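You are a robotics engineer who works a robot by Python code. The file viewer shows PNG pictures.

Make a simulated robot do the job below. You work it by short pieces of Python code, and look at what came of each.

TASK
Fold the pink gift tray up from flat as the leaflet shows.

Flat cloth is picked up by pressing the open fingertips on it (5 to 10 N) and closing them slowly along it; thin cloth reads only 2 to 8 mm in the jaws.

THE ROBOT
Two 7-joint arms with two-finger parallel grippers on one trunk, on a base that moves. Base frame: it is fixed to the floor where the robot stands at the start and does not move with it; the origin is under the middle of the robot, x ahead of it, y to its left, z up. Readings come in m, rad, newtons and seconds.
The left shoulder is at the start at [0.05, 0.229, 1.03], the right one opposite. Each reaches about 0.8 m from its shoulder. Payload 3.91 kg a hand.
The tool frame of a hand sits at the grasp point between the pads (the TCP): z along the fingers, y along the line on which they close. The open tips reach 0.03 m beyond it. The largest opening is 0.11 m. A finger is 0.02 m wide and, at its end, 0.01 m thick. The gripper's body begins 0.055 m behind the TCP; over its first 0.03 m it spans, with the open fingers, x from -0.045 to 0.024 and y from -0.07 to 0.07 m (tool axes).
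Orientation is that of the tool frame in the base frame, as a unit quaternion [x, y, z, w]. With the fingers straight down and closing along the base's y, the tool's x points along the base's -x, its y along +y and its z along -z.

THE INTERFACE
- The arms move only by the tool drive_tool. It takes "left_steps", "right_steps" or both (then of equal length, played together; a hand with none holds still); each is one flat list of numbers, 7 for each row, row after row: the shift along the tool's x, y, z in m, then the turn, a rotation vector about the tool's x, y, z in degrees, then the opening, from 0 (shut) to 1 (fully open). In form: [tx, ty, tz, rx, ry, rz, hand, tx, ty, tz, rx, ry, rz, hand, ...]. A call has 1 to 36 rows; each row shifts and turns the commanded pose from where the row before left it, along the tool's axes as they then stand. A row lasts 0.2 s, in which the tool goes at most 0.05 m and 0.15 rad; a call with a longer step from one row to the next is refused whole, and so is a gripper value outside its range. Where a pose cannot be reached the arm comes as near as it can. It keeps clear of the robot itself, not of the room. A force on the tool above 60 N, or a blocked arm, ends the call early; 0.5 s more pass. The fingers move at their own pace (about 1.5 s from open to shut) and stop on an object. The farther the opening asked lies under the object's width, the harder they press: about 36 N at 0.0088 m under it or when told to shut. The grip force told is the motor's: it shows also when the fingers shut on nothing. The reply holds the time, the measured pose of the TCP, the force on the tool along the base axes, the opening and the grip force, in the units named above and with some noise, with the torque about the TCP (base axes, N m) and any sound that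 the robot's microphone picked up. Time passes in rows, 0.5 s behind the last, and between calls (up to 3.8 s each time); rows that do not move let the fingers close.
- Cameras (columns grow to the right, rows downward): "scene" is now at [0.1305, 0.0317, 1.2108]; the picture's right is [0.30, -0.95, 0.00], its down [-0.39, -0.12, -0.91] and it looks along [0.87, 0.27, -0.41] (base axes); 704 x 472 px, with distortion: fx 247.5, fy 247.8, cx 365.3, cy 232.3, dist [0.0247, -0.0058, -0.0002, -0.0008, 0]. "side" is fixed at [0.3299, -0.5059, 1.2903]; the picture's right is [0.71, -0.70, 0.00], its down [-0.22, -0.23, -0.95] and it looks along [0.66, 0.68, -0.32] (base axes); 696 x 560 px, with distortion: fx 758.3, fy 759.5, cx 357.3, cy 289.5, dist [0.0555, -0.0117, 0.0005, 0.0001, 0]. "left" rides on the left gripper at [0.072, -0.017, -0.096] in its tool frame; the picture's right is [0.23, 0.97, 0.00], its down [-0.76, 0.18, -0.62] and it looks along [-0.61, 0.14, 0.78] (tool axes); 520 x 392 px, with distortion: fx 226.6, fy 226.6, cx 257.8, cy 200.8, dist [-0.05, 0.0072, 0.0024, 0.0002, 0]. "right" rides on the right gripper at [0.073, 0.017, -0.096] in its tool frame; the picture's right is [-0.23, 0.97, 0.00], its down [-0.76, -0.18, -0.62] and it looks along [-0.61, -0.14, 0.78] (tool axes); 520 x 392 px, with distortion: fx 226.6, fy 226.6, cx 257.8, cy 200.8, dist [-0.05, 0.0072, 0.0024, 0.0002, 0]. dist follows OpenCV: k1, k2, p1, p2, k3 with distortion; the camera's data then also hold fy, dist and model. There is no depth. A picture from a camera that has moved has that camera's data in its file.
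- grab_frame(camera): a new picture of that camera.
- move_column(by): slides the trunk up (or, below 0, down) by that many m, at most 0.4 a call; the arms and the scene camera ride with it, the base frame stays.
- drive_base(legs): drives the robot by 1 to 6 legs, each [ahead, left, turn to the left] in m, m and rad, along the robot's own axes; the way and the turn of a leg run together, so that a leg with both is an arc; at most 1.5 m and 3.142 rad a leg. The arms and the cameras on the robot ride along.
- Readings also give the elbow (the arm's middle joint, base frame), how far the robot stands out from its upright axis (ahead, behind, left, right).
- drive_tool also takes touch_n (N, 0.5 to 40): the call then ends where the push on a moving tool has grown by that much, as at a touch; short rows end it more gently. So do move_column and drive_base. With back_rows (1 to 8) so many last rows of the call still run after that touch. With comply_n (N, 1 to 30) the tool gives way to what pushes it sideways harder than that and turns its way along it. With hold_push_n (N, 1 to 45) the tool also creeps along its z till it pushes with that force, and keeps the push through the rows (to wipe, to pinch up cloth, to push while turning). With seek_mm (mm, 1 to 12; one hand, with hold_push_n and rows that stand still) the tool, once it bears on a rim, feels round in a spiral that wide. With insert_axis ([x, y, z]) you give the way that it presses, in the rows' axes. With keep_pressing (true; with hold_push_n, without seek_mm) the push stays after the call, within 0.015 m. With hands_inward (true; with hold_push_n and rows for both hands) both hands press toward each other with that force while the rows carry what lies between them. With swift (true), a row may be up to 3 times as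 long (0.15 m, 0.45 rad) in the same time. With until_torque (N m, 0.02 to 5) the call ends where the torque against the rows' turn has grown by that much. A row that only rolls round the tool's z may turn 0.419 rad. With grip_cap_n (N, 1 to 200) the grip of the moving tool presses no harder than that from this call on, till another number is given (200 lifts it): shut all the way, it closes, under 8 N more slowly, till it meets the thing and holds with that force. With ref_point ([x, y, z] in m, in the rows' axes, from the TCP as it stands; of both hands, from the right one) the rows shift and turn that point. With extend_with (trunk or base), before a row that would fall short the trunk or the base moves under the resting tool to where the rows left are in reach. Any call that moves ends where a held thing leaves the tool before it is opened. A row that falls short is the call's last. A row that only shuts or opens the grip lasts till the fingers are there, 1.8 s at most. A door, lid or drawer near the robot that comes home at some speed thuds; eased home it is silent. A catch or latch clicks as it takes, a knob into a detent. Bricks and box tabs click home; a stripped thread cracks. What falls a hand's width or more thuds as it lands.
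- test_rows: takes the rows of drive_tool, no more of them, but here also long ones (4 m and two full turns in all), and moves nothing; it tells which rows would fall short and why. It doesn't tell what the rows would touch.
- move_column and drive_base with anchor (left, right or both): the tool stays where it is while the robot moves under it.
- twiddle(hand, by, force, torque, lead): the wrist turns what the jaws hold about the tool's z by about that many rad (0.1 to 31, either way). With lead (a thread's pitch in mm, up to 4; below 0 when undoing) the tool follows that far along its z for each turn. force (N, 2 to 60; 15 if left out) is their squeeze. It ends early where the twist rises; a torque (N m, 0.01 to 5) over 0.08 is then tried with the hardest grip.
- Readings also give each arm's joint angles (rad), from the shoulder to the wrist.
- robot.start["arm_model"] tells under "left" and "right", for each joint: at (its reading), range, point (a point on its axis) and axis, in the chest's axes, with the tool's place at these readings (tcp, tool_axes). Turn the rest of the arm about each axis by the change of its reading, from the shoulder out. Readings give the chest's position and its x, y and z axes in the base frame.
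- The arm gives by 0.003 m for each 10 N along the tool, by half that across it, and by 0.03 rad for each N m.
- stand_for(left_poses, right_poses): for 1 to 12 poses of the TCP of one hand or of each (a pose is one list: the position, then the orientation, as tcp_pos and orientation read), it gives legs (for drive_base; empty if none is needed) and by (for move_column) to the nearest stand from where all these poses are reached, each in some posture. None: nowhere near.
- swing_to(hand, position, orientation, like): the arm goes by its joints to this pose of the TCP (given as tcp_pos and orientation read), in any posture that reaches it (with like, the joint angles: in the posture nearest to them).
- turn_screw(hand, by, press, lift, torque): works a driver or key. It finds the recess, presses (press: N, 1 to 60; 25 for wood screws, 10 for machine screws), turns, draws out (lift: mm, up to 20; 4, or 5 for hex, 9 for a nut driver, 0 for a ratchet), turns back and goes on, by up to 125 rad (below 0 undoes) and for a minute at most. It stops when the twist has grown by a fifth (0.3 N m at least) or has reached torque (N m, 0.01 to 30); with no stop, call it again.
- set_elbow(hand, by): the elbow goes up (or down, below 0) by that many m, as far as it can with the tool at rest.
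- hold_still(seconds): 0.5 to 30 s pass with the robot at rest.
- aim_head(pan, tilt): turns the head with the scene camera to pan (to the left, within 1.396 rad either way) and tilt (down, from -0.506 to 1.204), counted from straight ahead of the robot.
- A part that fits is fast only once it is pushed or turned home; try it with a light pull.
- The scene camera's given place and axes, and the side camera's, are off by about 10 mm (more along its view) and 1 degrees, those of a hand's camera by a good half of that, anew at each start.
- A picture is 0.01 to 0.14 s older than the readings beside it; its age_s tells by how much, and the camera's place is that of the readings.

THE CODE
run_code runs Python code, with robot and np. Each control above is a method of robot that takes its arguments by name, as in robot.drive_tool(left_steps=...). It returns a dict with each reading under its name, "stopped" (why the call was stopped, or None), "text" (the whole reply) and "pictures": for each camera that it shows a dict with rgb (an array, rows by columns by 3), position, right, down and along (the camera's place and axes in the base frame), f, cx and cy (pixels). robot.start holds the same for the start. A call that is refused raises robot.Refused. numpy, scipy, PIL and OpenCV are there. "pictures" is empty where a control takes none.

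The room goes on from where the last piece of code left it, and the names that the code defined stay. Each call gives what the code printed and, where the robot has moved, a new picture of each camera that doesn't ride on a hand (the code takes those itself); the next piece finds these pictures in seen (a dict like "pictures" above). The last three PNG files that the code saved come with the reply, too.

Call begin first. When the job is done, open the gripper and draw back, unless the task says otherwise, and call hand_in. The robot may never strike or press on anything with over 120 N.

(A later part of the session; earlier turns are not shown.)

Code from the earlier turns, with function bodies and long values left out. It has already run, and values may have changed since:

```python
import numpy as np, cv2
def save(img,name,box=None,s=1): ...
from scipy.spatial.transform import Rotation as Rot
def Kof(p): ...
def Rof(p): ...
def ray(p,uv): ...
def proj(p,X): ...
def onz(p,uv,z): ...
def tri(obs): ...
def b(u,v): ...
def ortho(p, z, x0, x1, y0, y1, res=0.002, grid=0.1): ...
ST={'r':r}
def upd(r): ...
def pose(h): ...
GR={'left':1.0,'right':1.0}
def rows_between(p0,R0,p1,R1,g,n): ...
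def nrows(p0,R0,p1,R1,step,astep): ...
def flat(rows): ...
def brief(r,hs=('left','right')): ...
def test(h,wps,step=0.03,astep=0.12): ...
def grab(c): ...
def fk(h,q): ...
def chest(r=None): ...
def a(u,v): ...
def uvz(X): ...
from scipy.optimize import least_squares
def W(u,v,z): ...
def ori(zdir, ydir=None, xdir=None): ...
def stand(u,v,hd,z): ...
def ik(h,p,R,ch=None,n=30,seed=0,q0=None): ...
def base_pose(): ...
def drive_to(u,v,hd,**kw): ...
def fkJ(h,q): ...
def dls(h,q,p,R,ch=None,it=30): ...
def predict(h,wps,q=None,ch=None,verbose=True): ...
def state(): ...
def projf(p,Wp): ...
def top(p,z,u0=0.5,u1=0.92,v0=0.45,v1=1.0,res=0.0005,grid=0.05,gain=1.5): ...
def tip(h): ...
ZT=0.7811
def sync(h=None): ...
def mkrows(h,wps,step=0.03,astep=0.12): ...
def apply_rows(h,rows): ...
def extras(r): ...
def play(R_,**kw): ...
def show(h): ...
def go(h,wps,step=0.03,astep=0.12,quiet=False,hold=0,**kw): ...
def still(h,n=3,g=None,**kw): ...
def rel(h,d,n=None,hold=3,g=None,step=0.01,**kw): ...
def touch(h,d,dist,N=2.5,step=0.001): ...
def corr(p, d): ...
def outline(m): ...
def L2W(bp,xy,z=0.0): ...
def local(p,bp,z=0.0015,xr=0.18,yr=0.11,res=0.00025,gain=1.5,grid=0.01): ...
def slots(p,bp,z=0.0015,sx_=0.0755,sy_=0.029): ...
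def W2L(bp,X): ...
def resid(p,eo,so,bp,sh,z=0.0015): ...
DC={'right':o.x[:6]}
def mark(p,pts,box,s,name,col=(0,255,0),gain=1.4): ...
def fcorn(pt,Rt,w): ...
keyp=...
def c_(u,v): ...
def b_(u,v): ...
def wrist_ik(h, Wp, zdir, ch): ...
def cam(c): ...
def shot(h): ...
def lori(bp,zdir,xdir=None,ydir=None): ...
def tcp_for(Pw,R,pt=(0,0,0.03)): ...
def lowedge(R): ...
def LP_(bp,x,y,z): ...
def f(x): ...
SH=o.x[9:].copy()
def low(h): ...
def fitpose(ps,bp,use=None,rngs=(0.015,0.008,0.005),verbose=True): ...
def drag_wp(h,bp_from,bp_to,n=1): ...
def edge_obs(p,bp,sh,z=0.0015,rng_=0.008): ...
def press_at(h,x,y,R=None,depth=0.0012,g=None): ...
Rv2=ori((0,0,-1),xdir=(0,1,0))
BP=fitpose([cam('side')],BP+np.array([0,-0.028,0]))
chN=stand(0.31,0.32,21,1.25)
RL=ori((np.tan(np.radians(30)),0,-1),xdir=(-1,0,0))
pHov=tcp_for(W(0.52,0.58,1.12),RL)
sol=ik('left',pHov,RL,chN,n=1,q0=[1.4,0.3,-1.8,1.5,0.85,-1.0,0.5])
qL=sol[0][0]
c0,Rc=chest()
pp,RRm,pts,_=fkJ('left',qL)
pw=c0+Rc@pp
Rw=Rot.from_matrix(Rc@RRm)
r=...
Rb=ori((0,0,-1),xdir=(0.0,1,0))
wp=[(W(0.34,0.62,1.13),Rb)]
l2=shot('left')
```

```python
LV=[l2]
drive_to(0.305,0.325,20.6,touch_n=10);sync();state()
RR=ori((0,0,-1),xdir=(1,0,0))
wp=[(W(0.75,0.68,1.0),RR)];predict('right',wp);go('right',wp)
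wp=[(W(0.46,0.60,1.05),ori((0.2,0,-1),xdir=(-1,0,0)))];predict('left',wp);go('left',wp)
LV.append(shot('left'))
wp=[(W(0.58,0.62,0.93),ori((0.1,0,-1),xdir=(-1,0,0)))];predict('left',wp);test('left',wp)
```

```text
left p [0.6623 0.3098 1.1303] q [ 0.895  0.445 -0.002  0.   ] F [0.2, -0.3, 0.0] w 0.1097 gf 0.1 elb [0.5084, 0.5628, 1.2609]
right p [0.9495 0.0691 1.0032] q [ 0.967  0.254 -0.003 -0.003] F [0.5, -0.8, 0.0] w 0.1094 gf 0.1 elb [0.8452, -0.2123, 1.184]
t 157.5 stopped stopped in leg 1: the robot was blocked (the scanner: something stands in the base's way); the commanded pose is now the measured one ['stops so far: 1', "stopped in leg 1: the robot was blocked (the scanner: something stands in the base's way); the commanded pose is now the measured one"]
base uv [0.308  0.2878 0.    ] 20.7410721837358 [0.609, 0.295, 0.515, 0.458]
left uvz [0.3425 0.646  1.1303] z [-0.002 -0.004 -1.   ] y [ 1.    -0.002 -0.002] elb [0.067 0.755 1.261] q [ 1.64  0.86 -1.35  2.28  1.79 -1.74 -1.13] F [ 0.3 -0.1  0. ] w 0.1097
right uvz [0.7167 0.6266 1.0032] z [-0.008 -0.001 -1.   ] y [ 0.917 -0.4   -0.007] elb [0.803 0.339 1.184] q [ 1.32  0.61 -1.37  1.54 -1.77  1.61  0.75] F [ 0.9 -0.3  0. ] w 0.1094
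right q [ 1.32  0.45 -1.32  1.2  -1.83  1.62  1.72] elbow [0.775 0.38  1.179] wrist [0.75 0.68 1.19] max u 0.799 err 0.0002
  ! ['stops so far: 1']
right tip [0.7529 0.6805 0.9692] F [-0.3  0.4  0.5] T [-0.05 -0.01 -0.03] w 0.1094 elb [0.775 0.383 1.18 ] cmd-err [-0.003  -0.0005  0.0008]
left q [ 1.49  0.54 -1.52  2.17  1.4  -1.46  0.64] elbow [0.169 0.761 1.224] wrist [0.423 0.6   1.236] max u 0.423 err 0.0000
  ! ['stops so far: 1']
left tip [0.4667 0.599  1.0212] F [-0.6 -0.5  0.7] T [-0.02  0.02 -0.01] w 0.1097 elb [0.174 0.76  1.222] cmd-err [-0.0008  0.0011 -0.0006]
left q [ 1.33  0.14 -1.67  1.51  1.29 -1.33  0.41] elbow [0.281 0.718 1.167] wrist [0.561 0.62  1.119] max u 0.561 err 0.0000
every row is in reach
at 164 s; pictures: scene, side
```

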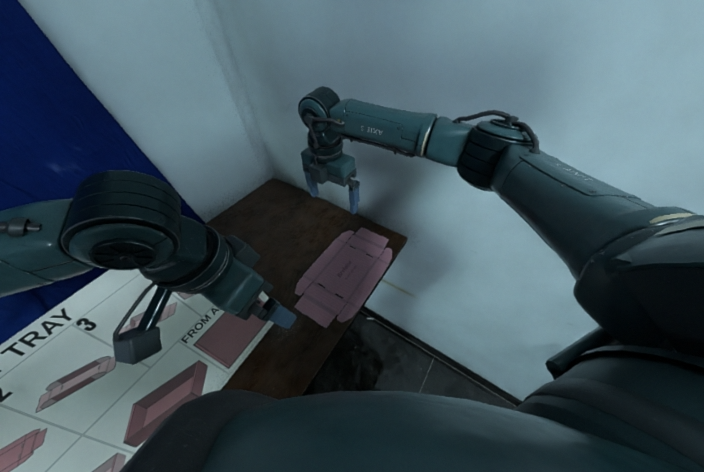

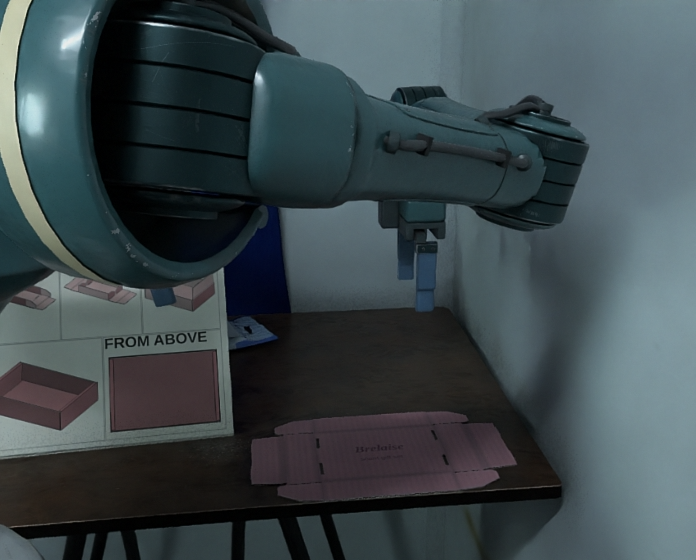

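```python
def extras(r):
    return [l for l in r['text'].split('\n') if not any(l.startswith(k) for k in ('t:','left_','right_','trunk travel','robot x','stands out','chest','head pan','left joints allow','right joints allow','stops so far'))]
hR=shot('right')
go('left',wp);LV.append(shot('left'))
wp=[(W(0.60,0.60,0.89),ori((0.0,0,-1),xdir=(-1,-0.6,0)))];predict('left',wp);go('left',wp);LV.append(shot('left'))
wp=[(W(0.62,0.62,0.88),ori((0.3,0,-1),xdir=(-1,0.0,0)))];predict('left',wp);go('left',wp);LV.append(shot('left'))
fitpose([cam('side')],BP);BP=fitpose([hR],BP,rngs=(0.008,0.005))
d=np.zeros(6)
for rg in (0.012,0.008,0.005):
    eos=[(p,edge_obs(corr(p,d),BP,SH,z=0.001,rng_=rg),slots(corr(p,d),BP,z=0.001)) for p in LV]
    def f(d_):
        r_=[]
        for p,eo,so in eos: r_+=resid(corr(p,d_),eo,so,BP,SH,z=0.001)
        return np.r_[np.array(r_)/0.0005,d_[:3]/0.005,d_[3:]/0.01]
    o=least_squares(f,d,x_scale=0.001,loss='soft_l1');d=o.x;print([(len(e[1]),len(e[2])) for e in eos],d,np.std(o.fun[:-6])*0.5)
DC['left']=d
p=LV[-1];mark(corr(p,d),fcorn(*p['tool'],0.11)+list(L2W(BP,keyp,0.0015)),(0,0,520,300),2.5,'a.png')
save(local(hR,BP,res=0.0004),'b.png')
```

```text
left tip [0.5833 0.619  0.9014] F [ 0.1 -0.  -0.6] T [ 0.03 -0.02  0.  ] w 0.1097 elb [0.284 0.718 1.166] cmd-err [-0.0003  0.0009 -0.0012]
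left q [ 1.22 -0.02 -1.67  1.28  1.25 -1.39  0.89] elbow [0.317 0.682 1.14 ] wrist [0.6  0.6  1.08] max u 0.600 err 0.0000
left tip [0.6009 0.5997 0.8599] F [-0.4  0.9  0.7] T [-0.01  0.02  0.04] w 0.1097 elb [0.321 0.682 1.138] cmd-err [-0.0008  0.0004  0.0001]
left q [ 1.21  0.09 -1.72  1.39  1.13 -1.07  0.39] elbow [0.286 0.703 1.138] wrist [0.565 0.62  1.062] max u 0.594 err 0.0000
left tip [0.631  0.6197 0.8515] F [ 0.3 -0.3  0.2] T [ 0.01 -0.02  0.  ] w 0.1097 elb [0.289 0.704 1.136] cmd-err [-0.0025  0.0004 -0.0003]
blank [0.6997 0.6217] 0.1 deg [(38, 0)] rms 1.03 mm
blank [0.6987 0.6232] 0.5 deg [(18, 0)] rms 0.23 mm
[(30, 0), (32, 0), (32, 0), (18, 0), (21, 0)] [ 0.0064 -0.0032 -0.0035 -0.0047  0.0018 -0.0031] 1.015888038896073
[(32, 1), (32, 0), (32, 0), (18, 0), (22, 0)] [ 0.006  -0.0036 -0.0033 -0.0054  0.0028 -0.0027] 1.3008257070531517
[(30, 1), (30, 0), (32, 0), (18, 0), (23, 0)] [ 0.006  -0.0036 -0.0032 -0.0055  0.003  -0.0028] 1.2476042371767815
at 170 s; pictures: scene, side, a.png, b.png
```

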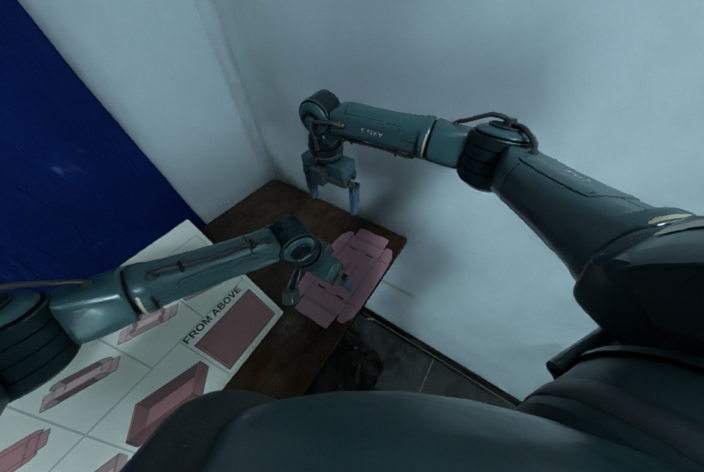

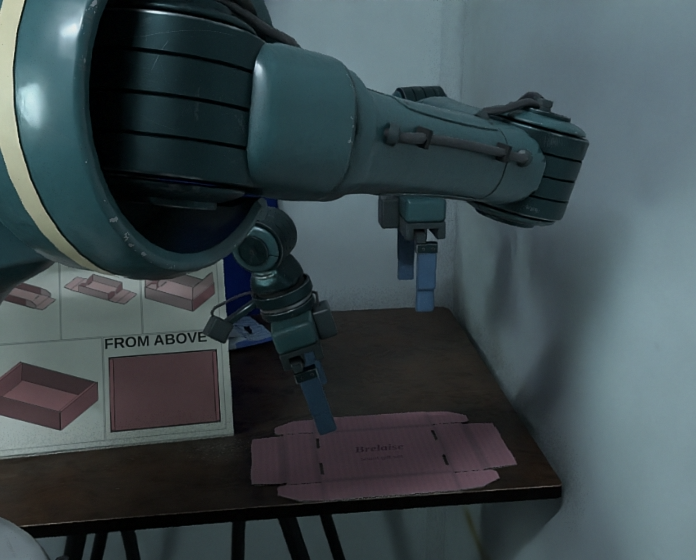

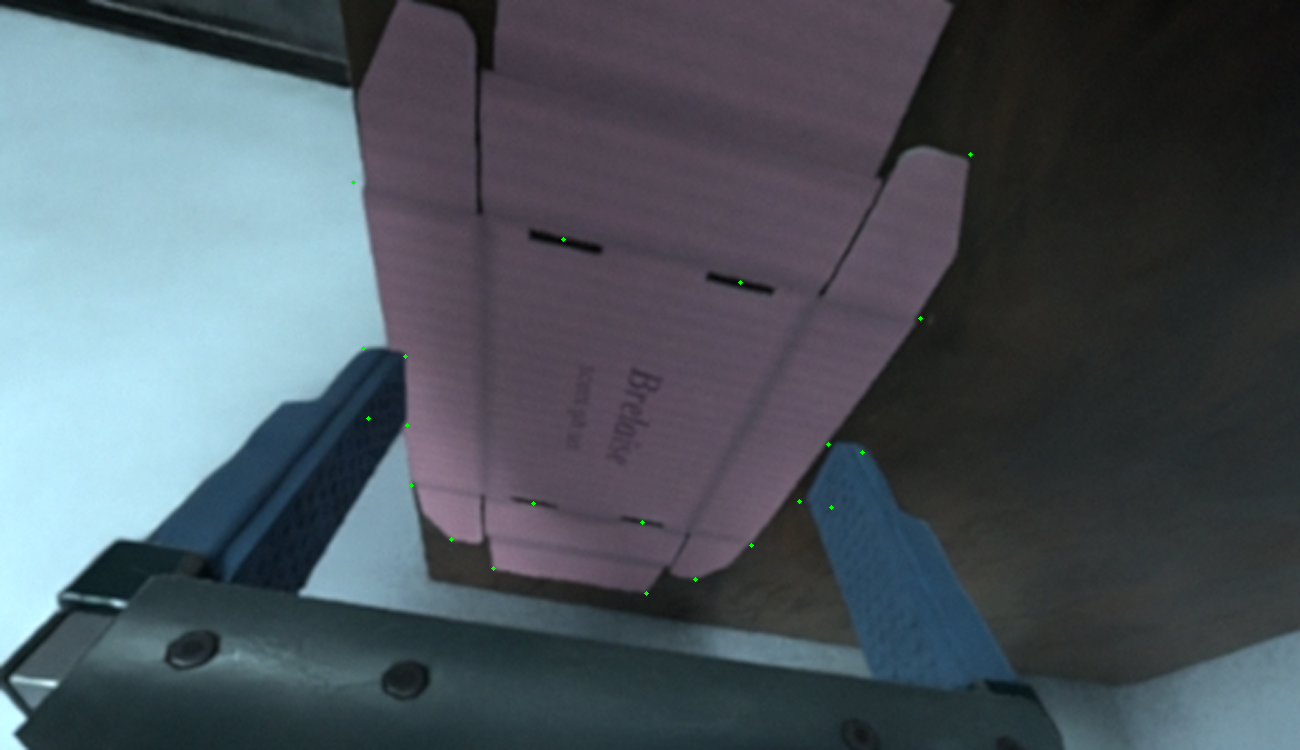

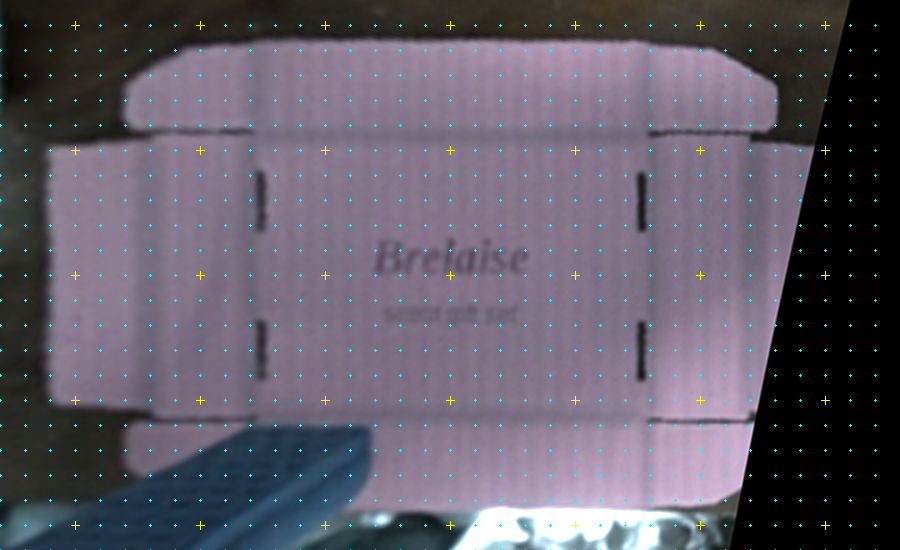

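```python
BP=np.array([0.699,0.6227,np.radians(0.3)])
RL=lori(BP,(np.tan(np.radians(30)),0,-1),xdir=(-1,0,0))
go('left',[(tcp_for(LP_(BP,-0.04,0,0.012),RL,lowedge(RL)),RL,0.62)],hold=3)
touch('left',(0,0,-1),0.016,N=3);print(low('left'))
rel('left',(0,0,-0.004),step=0.002)
def wallpose(s,x,y,z,lam,w):
    l=np.radians(lam);R=lori(BP,(0,-s*np.sin(l),-np.cos(l)),xdir=(1,0,0))
    return (tcp_for(LP_(BP,x,s*y,z),R,(0,-s*w/2,0.03)),R,w/0.11)
wp=[wallpose(1,0.04,0.099,0.08,2,0.09),wallpose(1,0.04,0.099,0.012,2,0.09)]
predict('right',wp);test('right',wp)
```

```text
left tip [0.669  0.6213 0.7978] F [-0.1  0.5  0.1] T [ 0.02  0.04 -0.01] w 0.0676 elb [0.284 0.682 1.095] cmd-err [-0.0014  0.0013  0.0003]
  ! ["stopped in row 14 (left hand): the force on the tool changed by as much as was asked; the commanded pose now lies on the row's line, as far along as the tool got"]
left tip [0.6683 0.6215 0.7867] F [-0.3 -0.5  0.8] T [-0.03  0.03 -0.02] w 0.0676 elb [0.287 0.675 1.09 ] cmd-err [-0.     -0.0001  0.    ]
0.00046996592827952544
left tip [0.6683 0.6216 0.7864] F [-0.1  1.2  6.9] T [-0.06 -0.03  0.03] w 0.0676 elb [0.287 0.678 1.09 ] cmd-err [ 0.     -0.0002 -0.0036]
right q [ 1.08  0.27 -1.42  0.84 -1.94  1.31  1.58] elbow [0.724 0.4   1.11 ] wrist [0.739 0.684 1.015] max u 0.770 err 0.0000
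every row is in reach
at 177 s; pictures: scene, side
```

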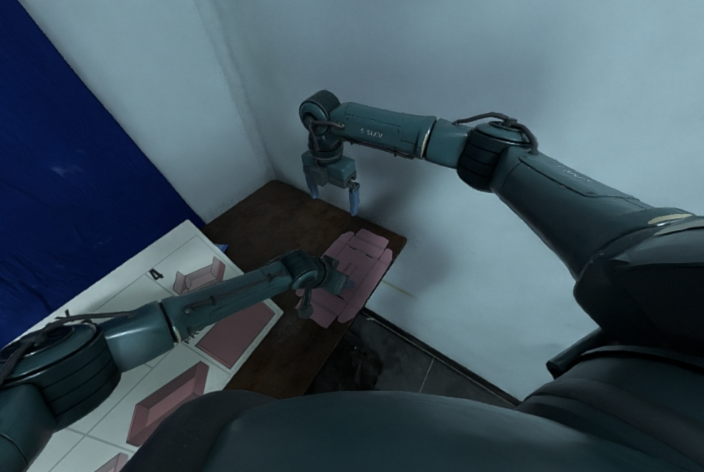

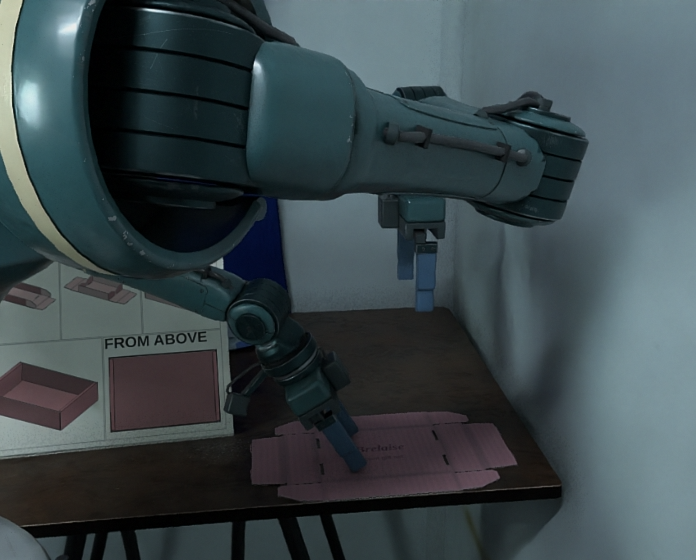

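```python
rel('left',(0,0,-0.0025),step=0.002)
go('right',wp,hold=3)
touch('right',(0,0,-1),0.016,N=2.5);print(low('right'))
def look(names=('right','left'),side=(250,330,540,530)):
    upd(robot.hold_still(seconds=0.5));out={}
    for n in names: out[n]=cam(n)
    ims_=[np.clip(out[n]['rgb'][:300].astype(float)*1.4,0,255) for n in names]
    if ims_: save(np.vstack(ims_),'a.png',None,2)
    if side:
        out['side']=cam('side');save(np.clip(out['side']['rgb'].astype(float)*1.6,0,255),'b.png',side,4)
    return out
o_=look();show('left')
```

```text
left tip [0.6683 0.6216 0.7863] F [-2.7 -1.2 11.9] T [-0.05  0.02  0.02] w 0.0676 elb [0.287 0.678 1.09 ] cmd-err [ 0.0001 -0.0003 -0.006 ]
right tip [0.7385 0.6775 0.7923] F [1.3 0.1 0.1] T [-0.    0.04 -0.01] w 0.0894 elb [0.724 0.403 1.109] cmd-err [ 0.0001 -0.0004  0.0024]
  ! ["stopped in row 14 (right hand): the force on the tool changed by as much as was asked; the commanded pose now lies on the row's line, as far along as the tool got"]
right tip [0.7397 0.6769 0.7818] F [-0.6 -2.1  1.5] T [0.11 0.01 0.01] w 0.0893 elb [0.719 0.402 1.106] cmd-err [-0.0002 -0.0005 -0.0002]
-0.0011615285396323616
left tip [0.6695 0.6238 0.7866] F [1.1 0.3 2.6] T [-0.06 -0.08  0.01] w 0.0676 elb [0.287 0.678 1.09 ] cmd-err [-0.0011 -0.0026 -0.0063]
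at 185 s; pictures: scene, side, a.png, b.png
```

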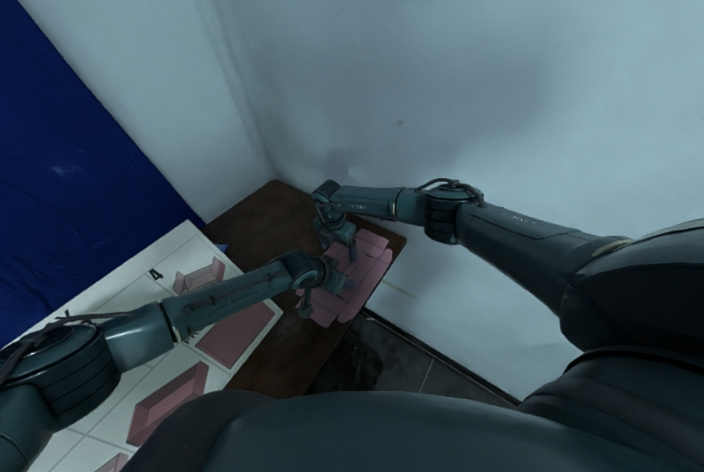

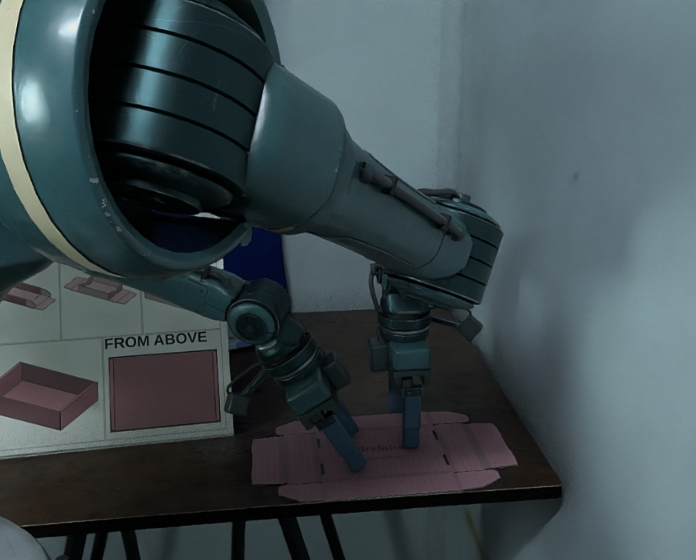

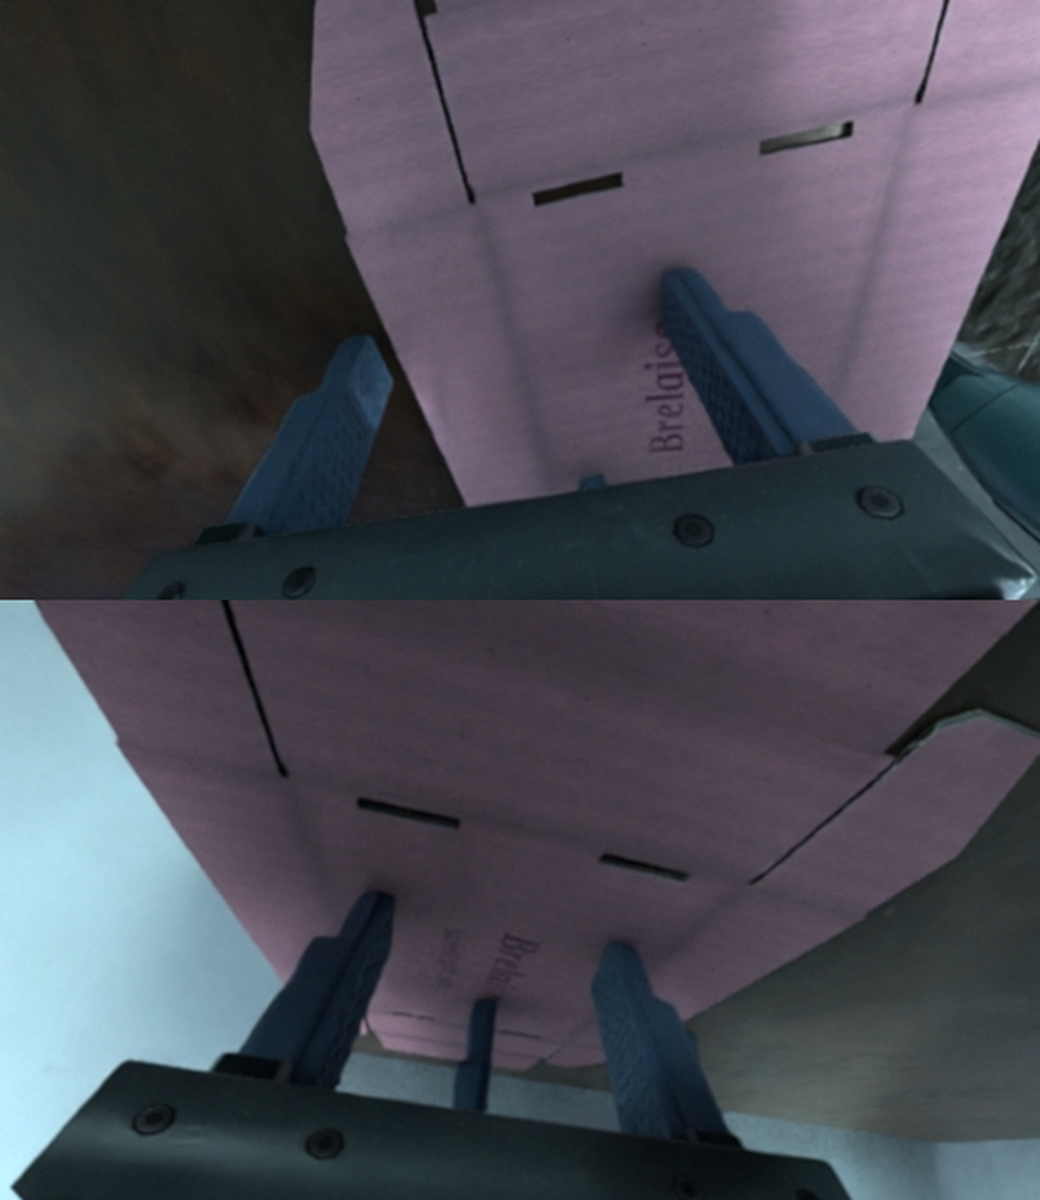

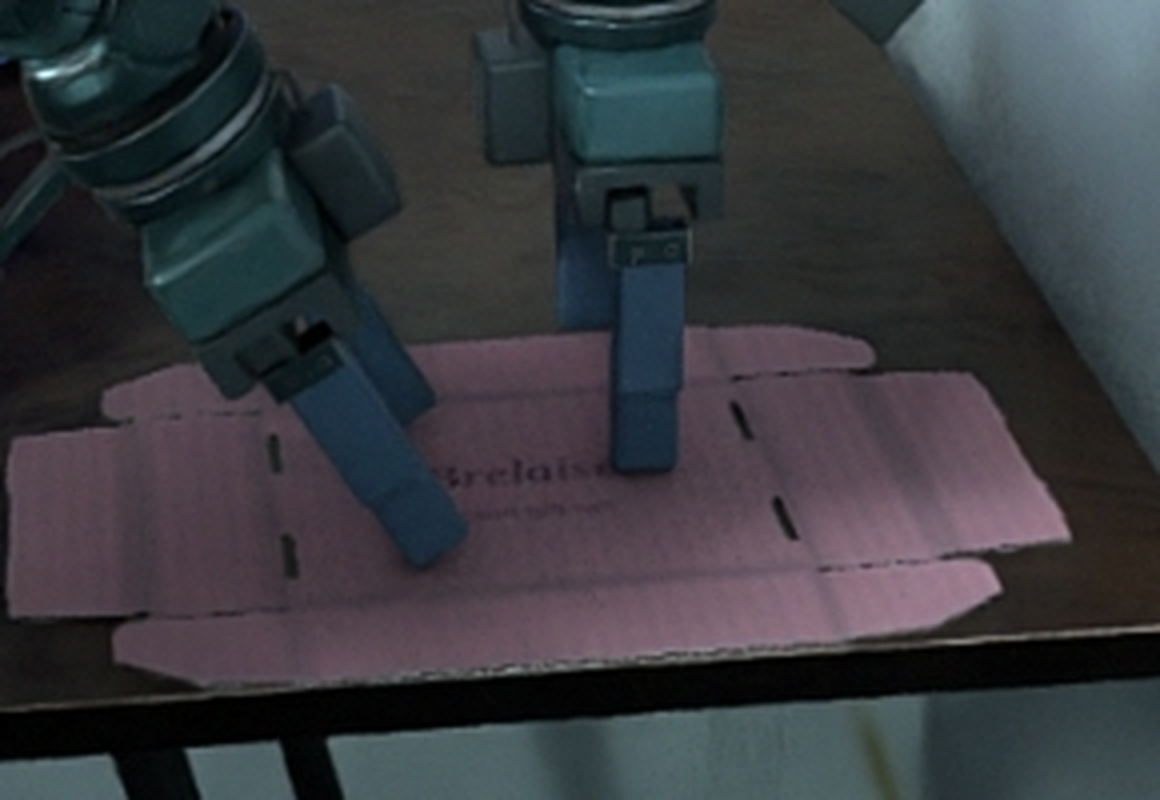

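```python
def hold_down(h,N=12,n=8):
    ax=pose(h)[1].inv().apply([0,0,-1.])
    r=play({h:[[0,0,0,0,0,0,GR[h]]]*n},hold_push_n=N,keep_pressing=True,insert_axis=[float(x) for x in ax]);show(h);return r
hold_down('left',12)
def padpt(h,s):
    p,R=pose(h);w=ST['r'][h+'_grip_width'];return W2L(BP,p+R.apply([0,-s*w/2,0.03]))
def FF(h,t=1.0):
    r=upd(robot.hold_still(seconds=t));return uvz(np.array(r[h+'_contact_force'])).round(2)
print(FF('right'),FF('left'),padpt('right',1))
for k in range(3):
    rel('right',(0,-0.002,0.0001),hold=4);print(padpt('right',1));show('left')
```

```text
left tip [0.6695 0.6239 0.7863] F [-2.2 -0.1 12. ] T [-0.05 -0.01  0.  ] w 0.0676 elb [0.287 0.678 1.091] cmd-err [0. 0. 0.]
[0.54 0.78 1.2 ] [-2.86  0.47 11.9 ] [ 0.0409  0.0987 -0.0008]
right tip [0.7398 0.6749 0.7829] F [0.1 1.3 0.9] T [ 0.12 -0.03 -0.06] w 0.0897 elb [0.72  0.403 1.106] cmd-err [-0.0002 -0.0005 -0.0012]
[0.0411 0.0968 0.0003]
left tip [0.6696 0.6239 0.7863] F [-2.4 -0.1 12.4] T [-0.04 -0.01  0.01] w 0.0676 elb [0.287 0.678 1.091] cmd-err [-0.0001 -0.0001  0.    ]
right tip [0.7375 0.6725 0.7832] F [ 0.1  0.1 -0.3] T [-0.01 -0.02  0.  ] w 0.0896 elb [0.722 0.398 1.106] cmd-err [ 0.0021 -0.0001 -0.0014]
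[0.0388 0.0943 0.0006]
left tip [0.6696 0.6239 0.7863] F [-1.8  0.7 12.2] T [-0.   -0.01  0.04] w 0.0676 elb [0.287 0.678 1.091] cmd-err [-0.0001 -0.0001  0.    ]
right tip [0.7389 0.6715 0.7827] F [ 0.   1.3 -0.7] T [ 0.04 -0.01 -0.01] w 0.0901 elb [0.723 0.397 1.105] cmd-err [ 0.0007 -0.0011 -0.0008]
[0.0402 0.0936 0.0002]
left tip [0.6696 0.6239 0.7863] F [-1.8 -0.6 12.5] T [-0.03  0.    0.06] w 0.0676 elb [0.287 0.678 1.091] cmd-err [-0.0001 -0.0001  0.    ]
at 192 s; pictures: scene, side
```

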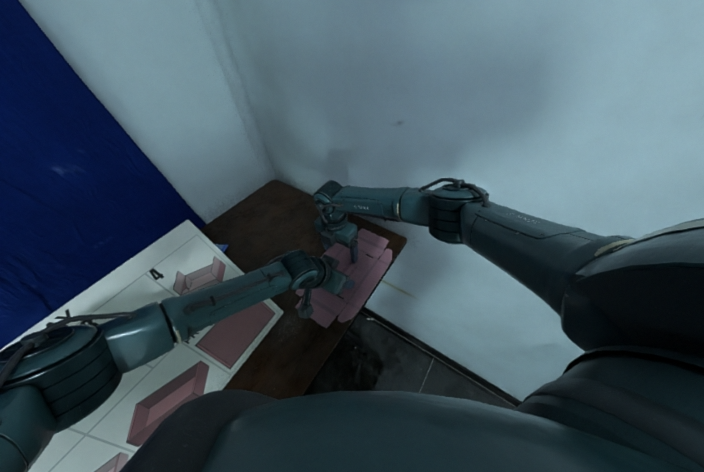

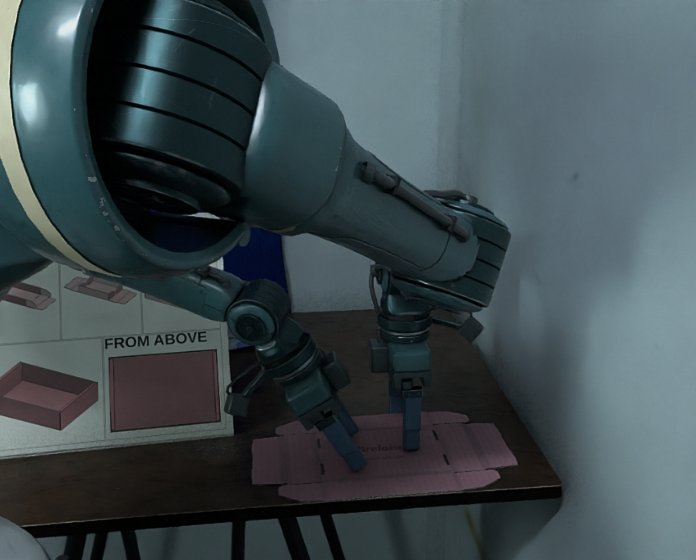

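```python
rel('right',(0,-0.0012,-0.0003),hold=4);print(padpt('right',1))
rel('right',(0,-0.001,0),hold=4);print(padpt('right',1));show('left')
rel('right',(0,-0.0003,0.004),n=4,hold=4);print(padpt('right',1))
rel('right',(0,-0.0008,0.004),n=4,hold=4);print(padpt('right',1));show('left')
o_=look()
```

```text
right tip [0.7396 0.6718 0.7825] F [ 0.7  2.8 -0.4] T [ 0.11 -0.03 -0.02] w 0.0901 elb [0.724 0.395 1.105] cmd-err [-0.0001 -0.0025 -0.0009]
[0.041  0.0939 0.0001]
right tip [0.7403 0.6698 0.7823] F [0.4 4.4 0.5] T [ 0.13  0.01 -0.06] w 0.0901 elb [0.728 0.395 1.104] cmd-err [-0.0008 -0.0015 -0.0007]
[ 0.0417  0.0919 -0.0001]
left tip [0.6697 0.6233 0.7863] F [-3.3 -0.4 12. ] T [-0.03 -0.03 -0.08] w 0.0676 elb [0.287 0.678 1.091] cmd-err [-0.0002  0.0004  0.    ]
right tip [0.7399 0.6691 0.7873] F [-0.5 -1.3  1. ] T [-0.01  0.01 -0.01] w 0.0894 elb [0.728 0.394 1.104] cmd-err [-0.0003 -0.0012 -0.0017]
[0.0412 0.0909 0.0047]
right tip [0.7397 0.6684 0.7905] F [-0.3  0.3 -0.2] T [-0.03  0.01  0.  ] w 0.0894 elb [0.732 0.392 1.106] cmd-err [-0.0002 -0.0013 -0.0009]
[0.041  0.0901 0.0079]
left tip [0.6698 0.6232 0.7863] F [-2.2 -0.4 13. ] T [-0.09  0.02 -0.14] w 0.0676 elb [0.287 0.678 1.091] cmd-err [-0.0002  0.0005  0.    ]
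at 198 s; pictures: scene, side, a.png, b.png
```

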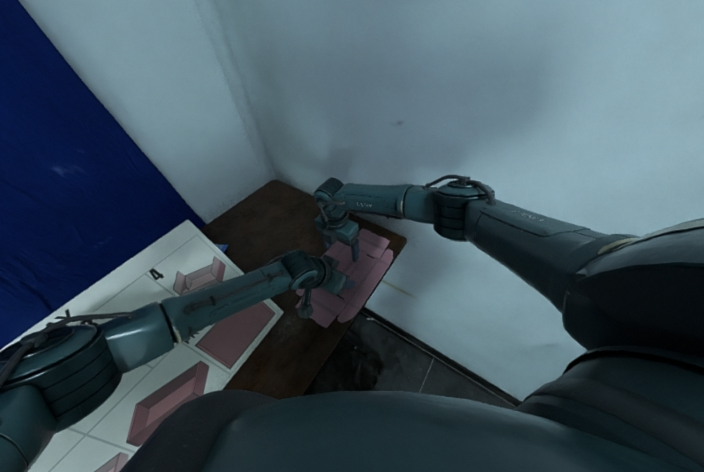

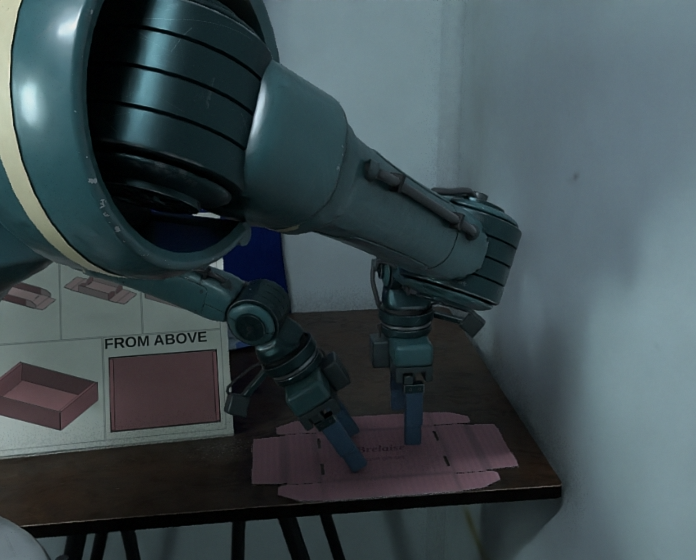

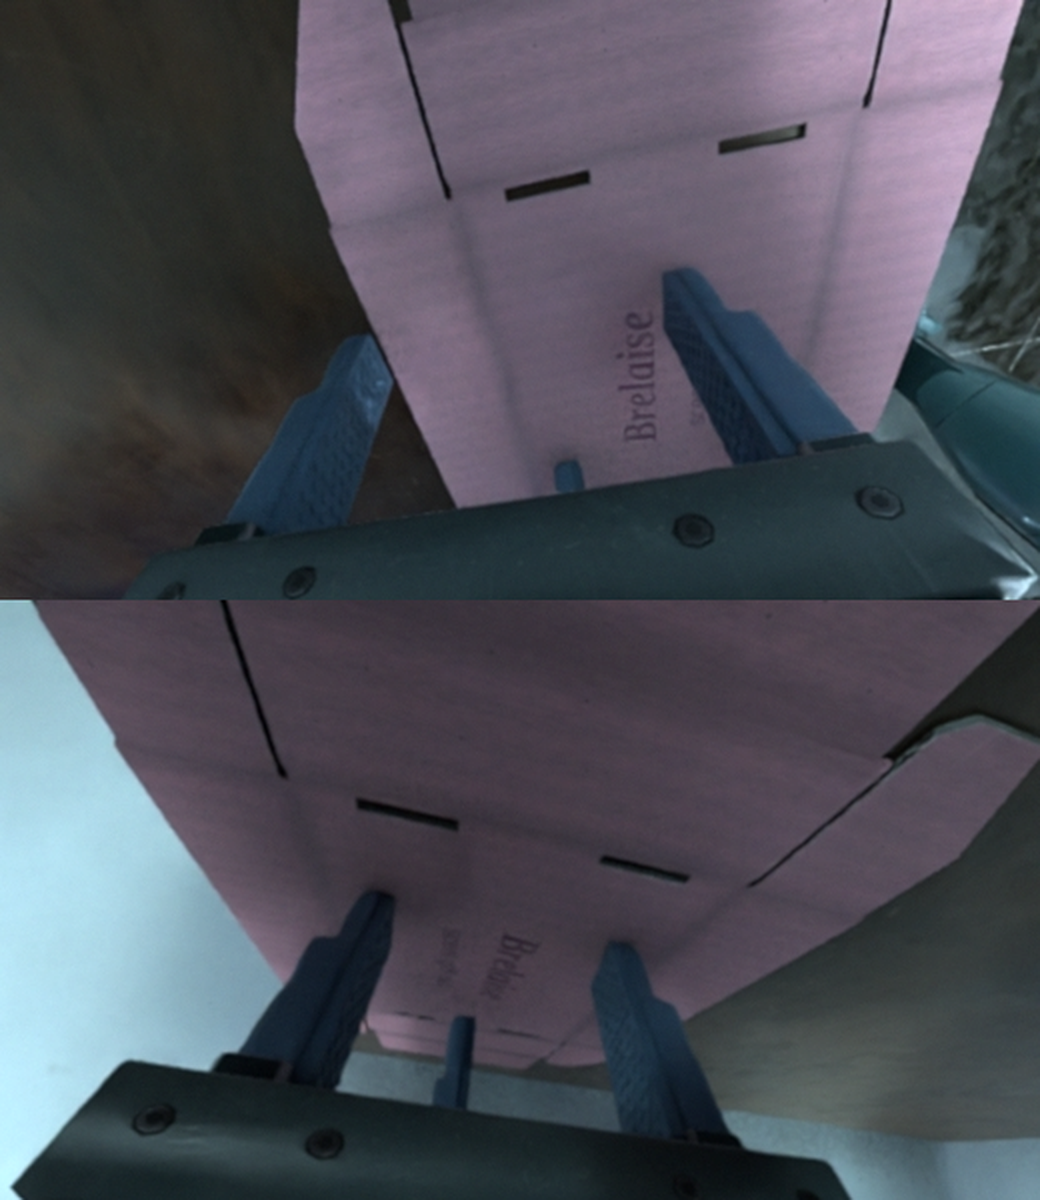

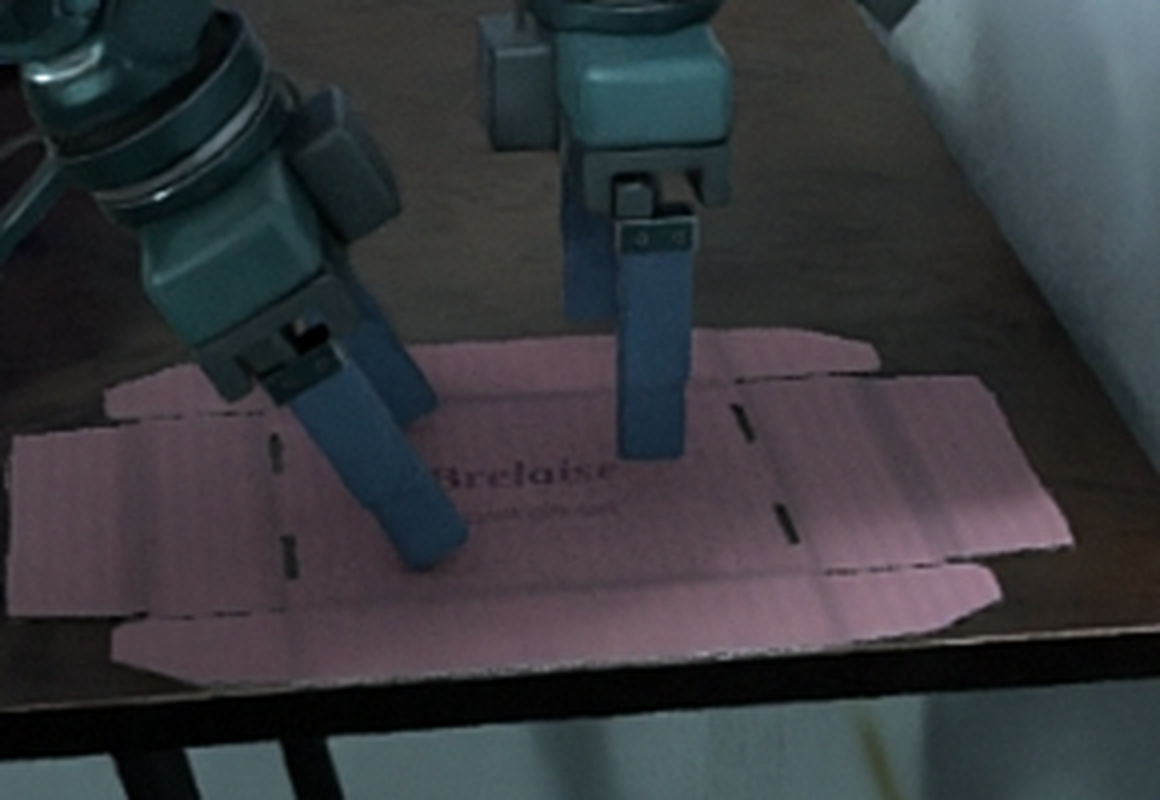

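```python
sync('left');rel('left',(-0.02,0,0.03),hold=1);sync('left');rel('left',(-0.04,-0.01,0.03),hold=1)
rel('right',(0,0.008,0.003),hold=0)
go('right',[wallpose(1,0.0,0.100,0.01,2,0.09)],hold=2)
touch('right',(0,0,-1),0.014,N=2.5);print(low('right'))
rel('right',(0,0,-0.0008),hold=0)
rel('right',(0,-0.031,0),step=0.003);print(padpt('right',1))
o_=look();BP=fitpose([o_['left'],o_['right']],BP+np.array([0,-0.025,0]));fitpose([o_['side']],BP)
save(top(o_['left'],ZT,u0=0.5,u1=0.9,v0=0.48,v1=0.72),'c.png')
```

```text
left tip [0.65   0.6217 0.813 ] F [-0.3  0.1 -0.1] T [ 0.01  0.01 -0.01] w 0.0676 elb [0.265 0.7   1.1  ] cmd-err [-0.0003  0.0017  0.0032]
left tip [0.6085 0.6133 0.8424] F [-0.9 -0.3  0.3] T [-0.    0.02  0.  ] w 0.0676 elb [0.227 0.717 1.111] cmd-err [ 0.0015 -0.0016  0.0006]
right tip [0.7411 0.675  0.793 ] F [-0.1 -0.1 -0.1] T [ 0.01 -0.03 -0.01] w 0.0894 elb [0.726 0.399 1.108] cmd-err [-0.0015 -0.     -0.0004]
right tip [0.6994 0.679  0.7939] F [-0.2  0.4  0.1] T [-0.   -0.01 -0.01] w 0.0894 elb [0.721 0.402 1.103] cmd-err [-0.0006 -0.0014 -0.0012]
  ! ["stopped in row 13 (right hand): the force on the tool changed by as much as was asked; the commanded pose now lies on the row's line, as far along as the tool got"]
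right tip [0.6999 0.6778 0.7823] F [-0.2 -0.2  0.1] T [-0.01  0.01  0.06] w 0.0894 elb [0.714 0.404 1.1  ] cmd-err [0. 0. 0.]
-0.00103883420212314
right tip [0.6998 0.6779 0.7823] F [ 0.4 -1.6  1.8] T [0.08 0.02 0.02] w 0.0893 elb [0.714 0.404 1.1  ] cmd-err [ 0.0001 -0.0001 -0.0008]
right tip [0.699  0.6485 0.7821] F [0.8 2.4 1.9] T [ 0.22  0.03 -0.01] w 0.09 elb [0.74  0.371 1.098] cmd-err [ 0.0008 -0.0015 -0.0006]
[ 0.0001  0.0708 -0.0005]
blank [0.7    0.5982] 0.3 deg [(14, 0), (6, 0)] rms 0.51 mm
blank [0.6999 0.598 ] 0.1 deg [(29, 0)] rms 0.63 mm
at 211 s; pictures: scene, side, a.png, b.png, c.png
```

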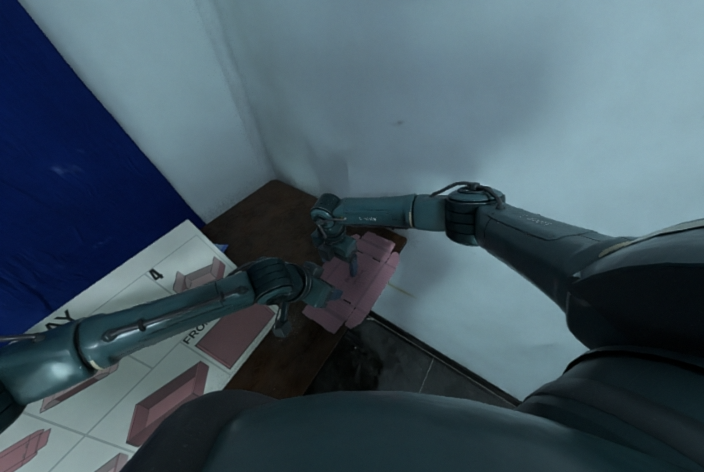

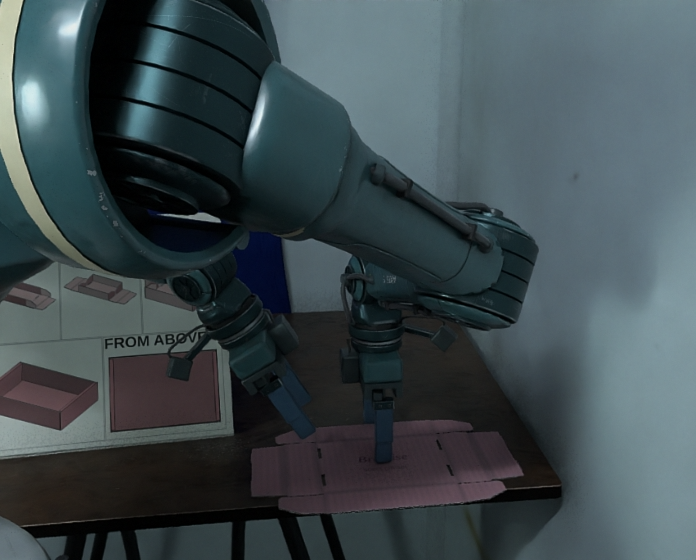

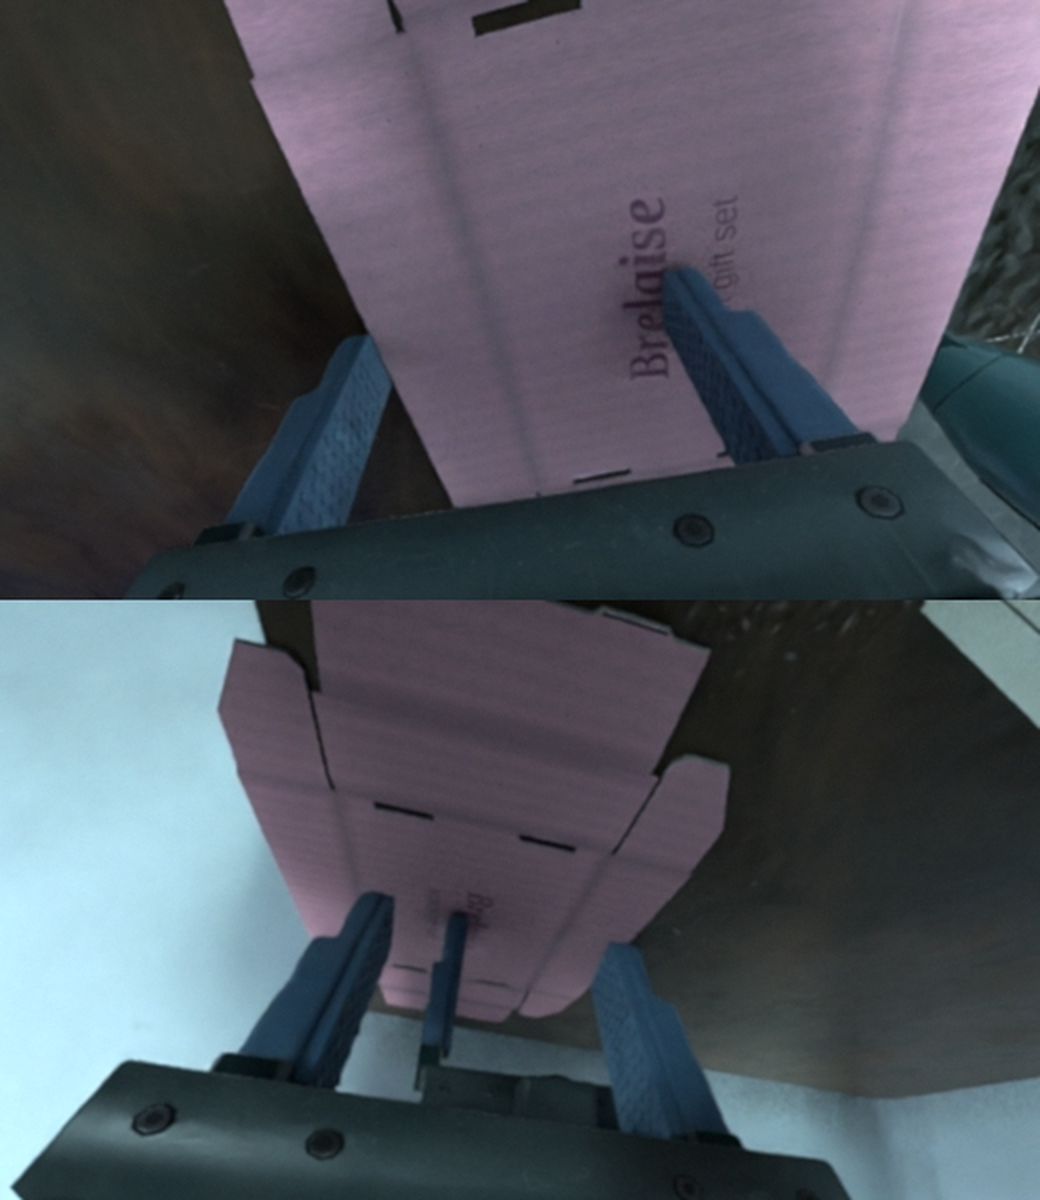

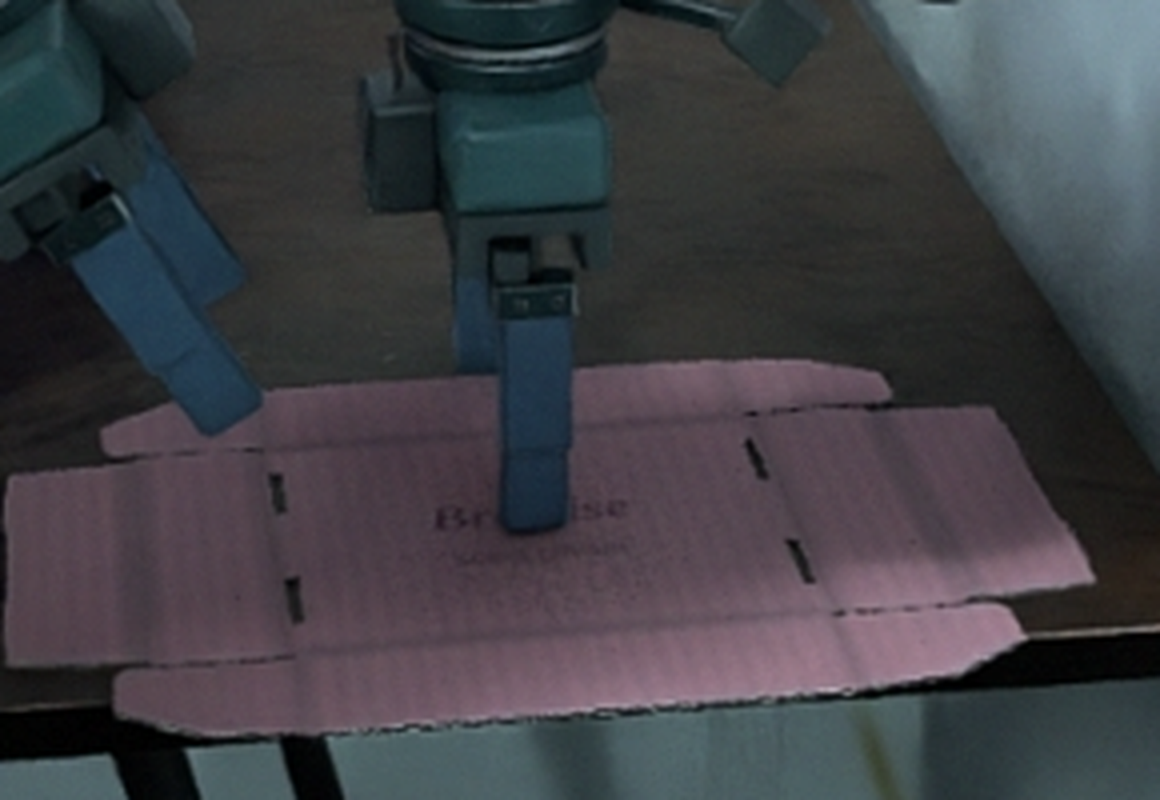

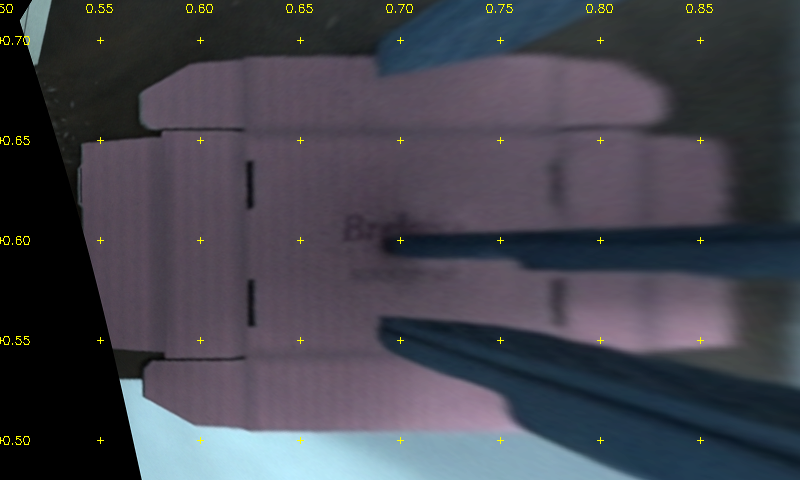

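```python
rel('right',(0,0.004,0.004),hold=0);rel('right',(0.02,0,0.04),hold=0)
wpA=[wallpose(-1,0.04,0.104,0.04,15,0.07),wallpose(-1,0.04,0.104,0.02,28,0.07)]
wpB=[wallpose(-1,0.04,0.104,-0.010,28,0.07),wallpose(-1,0.04,0.085,-0.008,28,0.07),wallpose(-1,0.04,0.080,0.008,28,0.07)]
predict('right',wpA);predict('right',wpA+wpB);test('right',wpA+wpB);state()
```

```text
right tip [0.7001 0.651  0.7841] F [-0.4 -0.  -0.6] T [-0.    0.04 -0.01] w 0.0894 elb [0.736 0.379 1.098] cmd-err [-0.0003 -0.0002  0.0014]
right tip [0.7212 0.6531 0.8259] F [ 0.6 -0.2  0.3] T [ 0.02 -0.01 -0.01] w 0.0894 elb [0.753 0.368 1.118] cmd-err [-0.0014 -0.0023 -0.0004]
right q [ 0.75  1.1  -1.39  1.91 -2.35  0.73  2.02] elbow [0.811 0.157 1.135] wrist [0.741 0.422 1.012] max u 0.815 err 0.0000
right q [ 0.76  1.01 -1.39  1.82 -2.34  0.73  2.  ] elbow [0.808 0.179 1.121] wrist [0.741 0.446 1.   ] max u 0.815 err 0.0000
every row is in reach
left uvz [0.5936 0.6131 0.8679] z [ 0.506  0.003 -0.863] y [-0.003  1.     0.002] elb [0.226 0.715 1.108] q [ 1.1   0.28 -1.72  1.62  0.82 -0.87  0.56] F [-0.1 -0.1  0.8] w 0.0676
right uvz [0.7211 0.6543 0.8559] z [ 0.003 -0.041 -0.999] y [ 0.005 -0.999  0.041] elb [0.753 0.368 1.118] q [ 1.1   0.4  -1.42  1.14 -1.95  1.4   1.74] F [ 0.6 -0.2  0.3] w 0.0894
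at 213 s; pictures: scene, side
```

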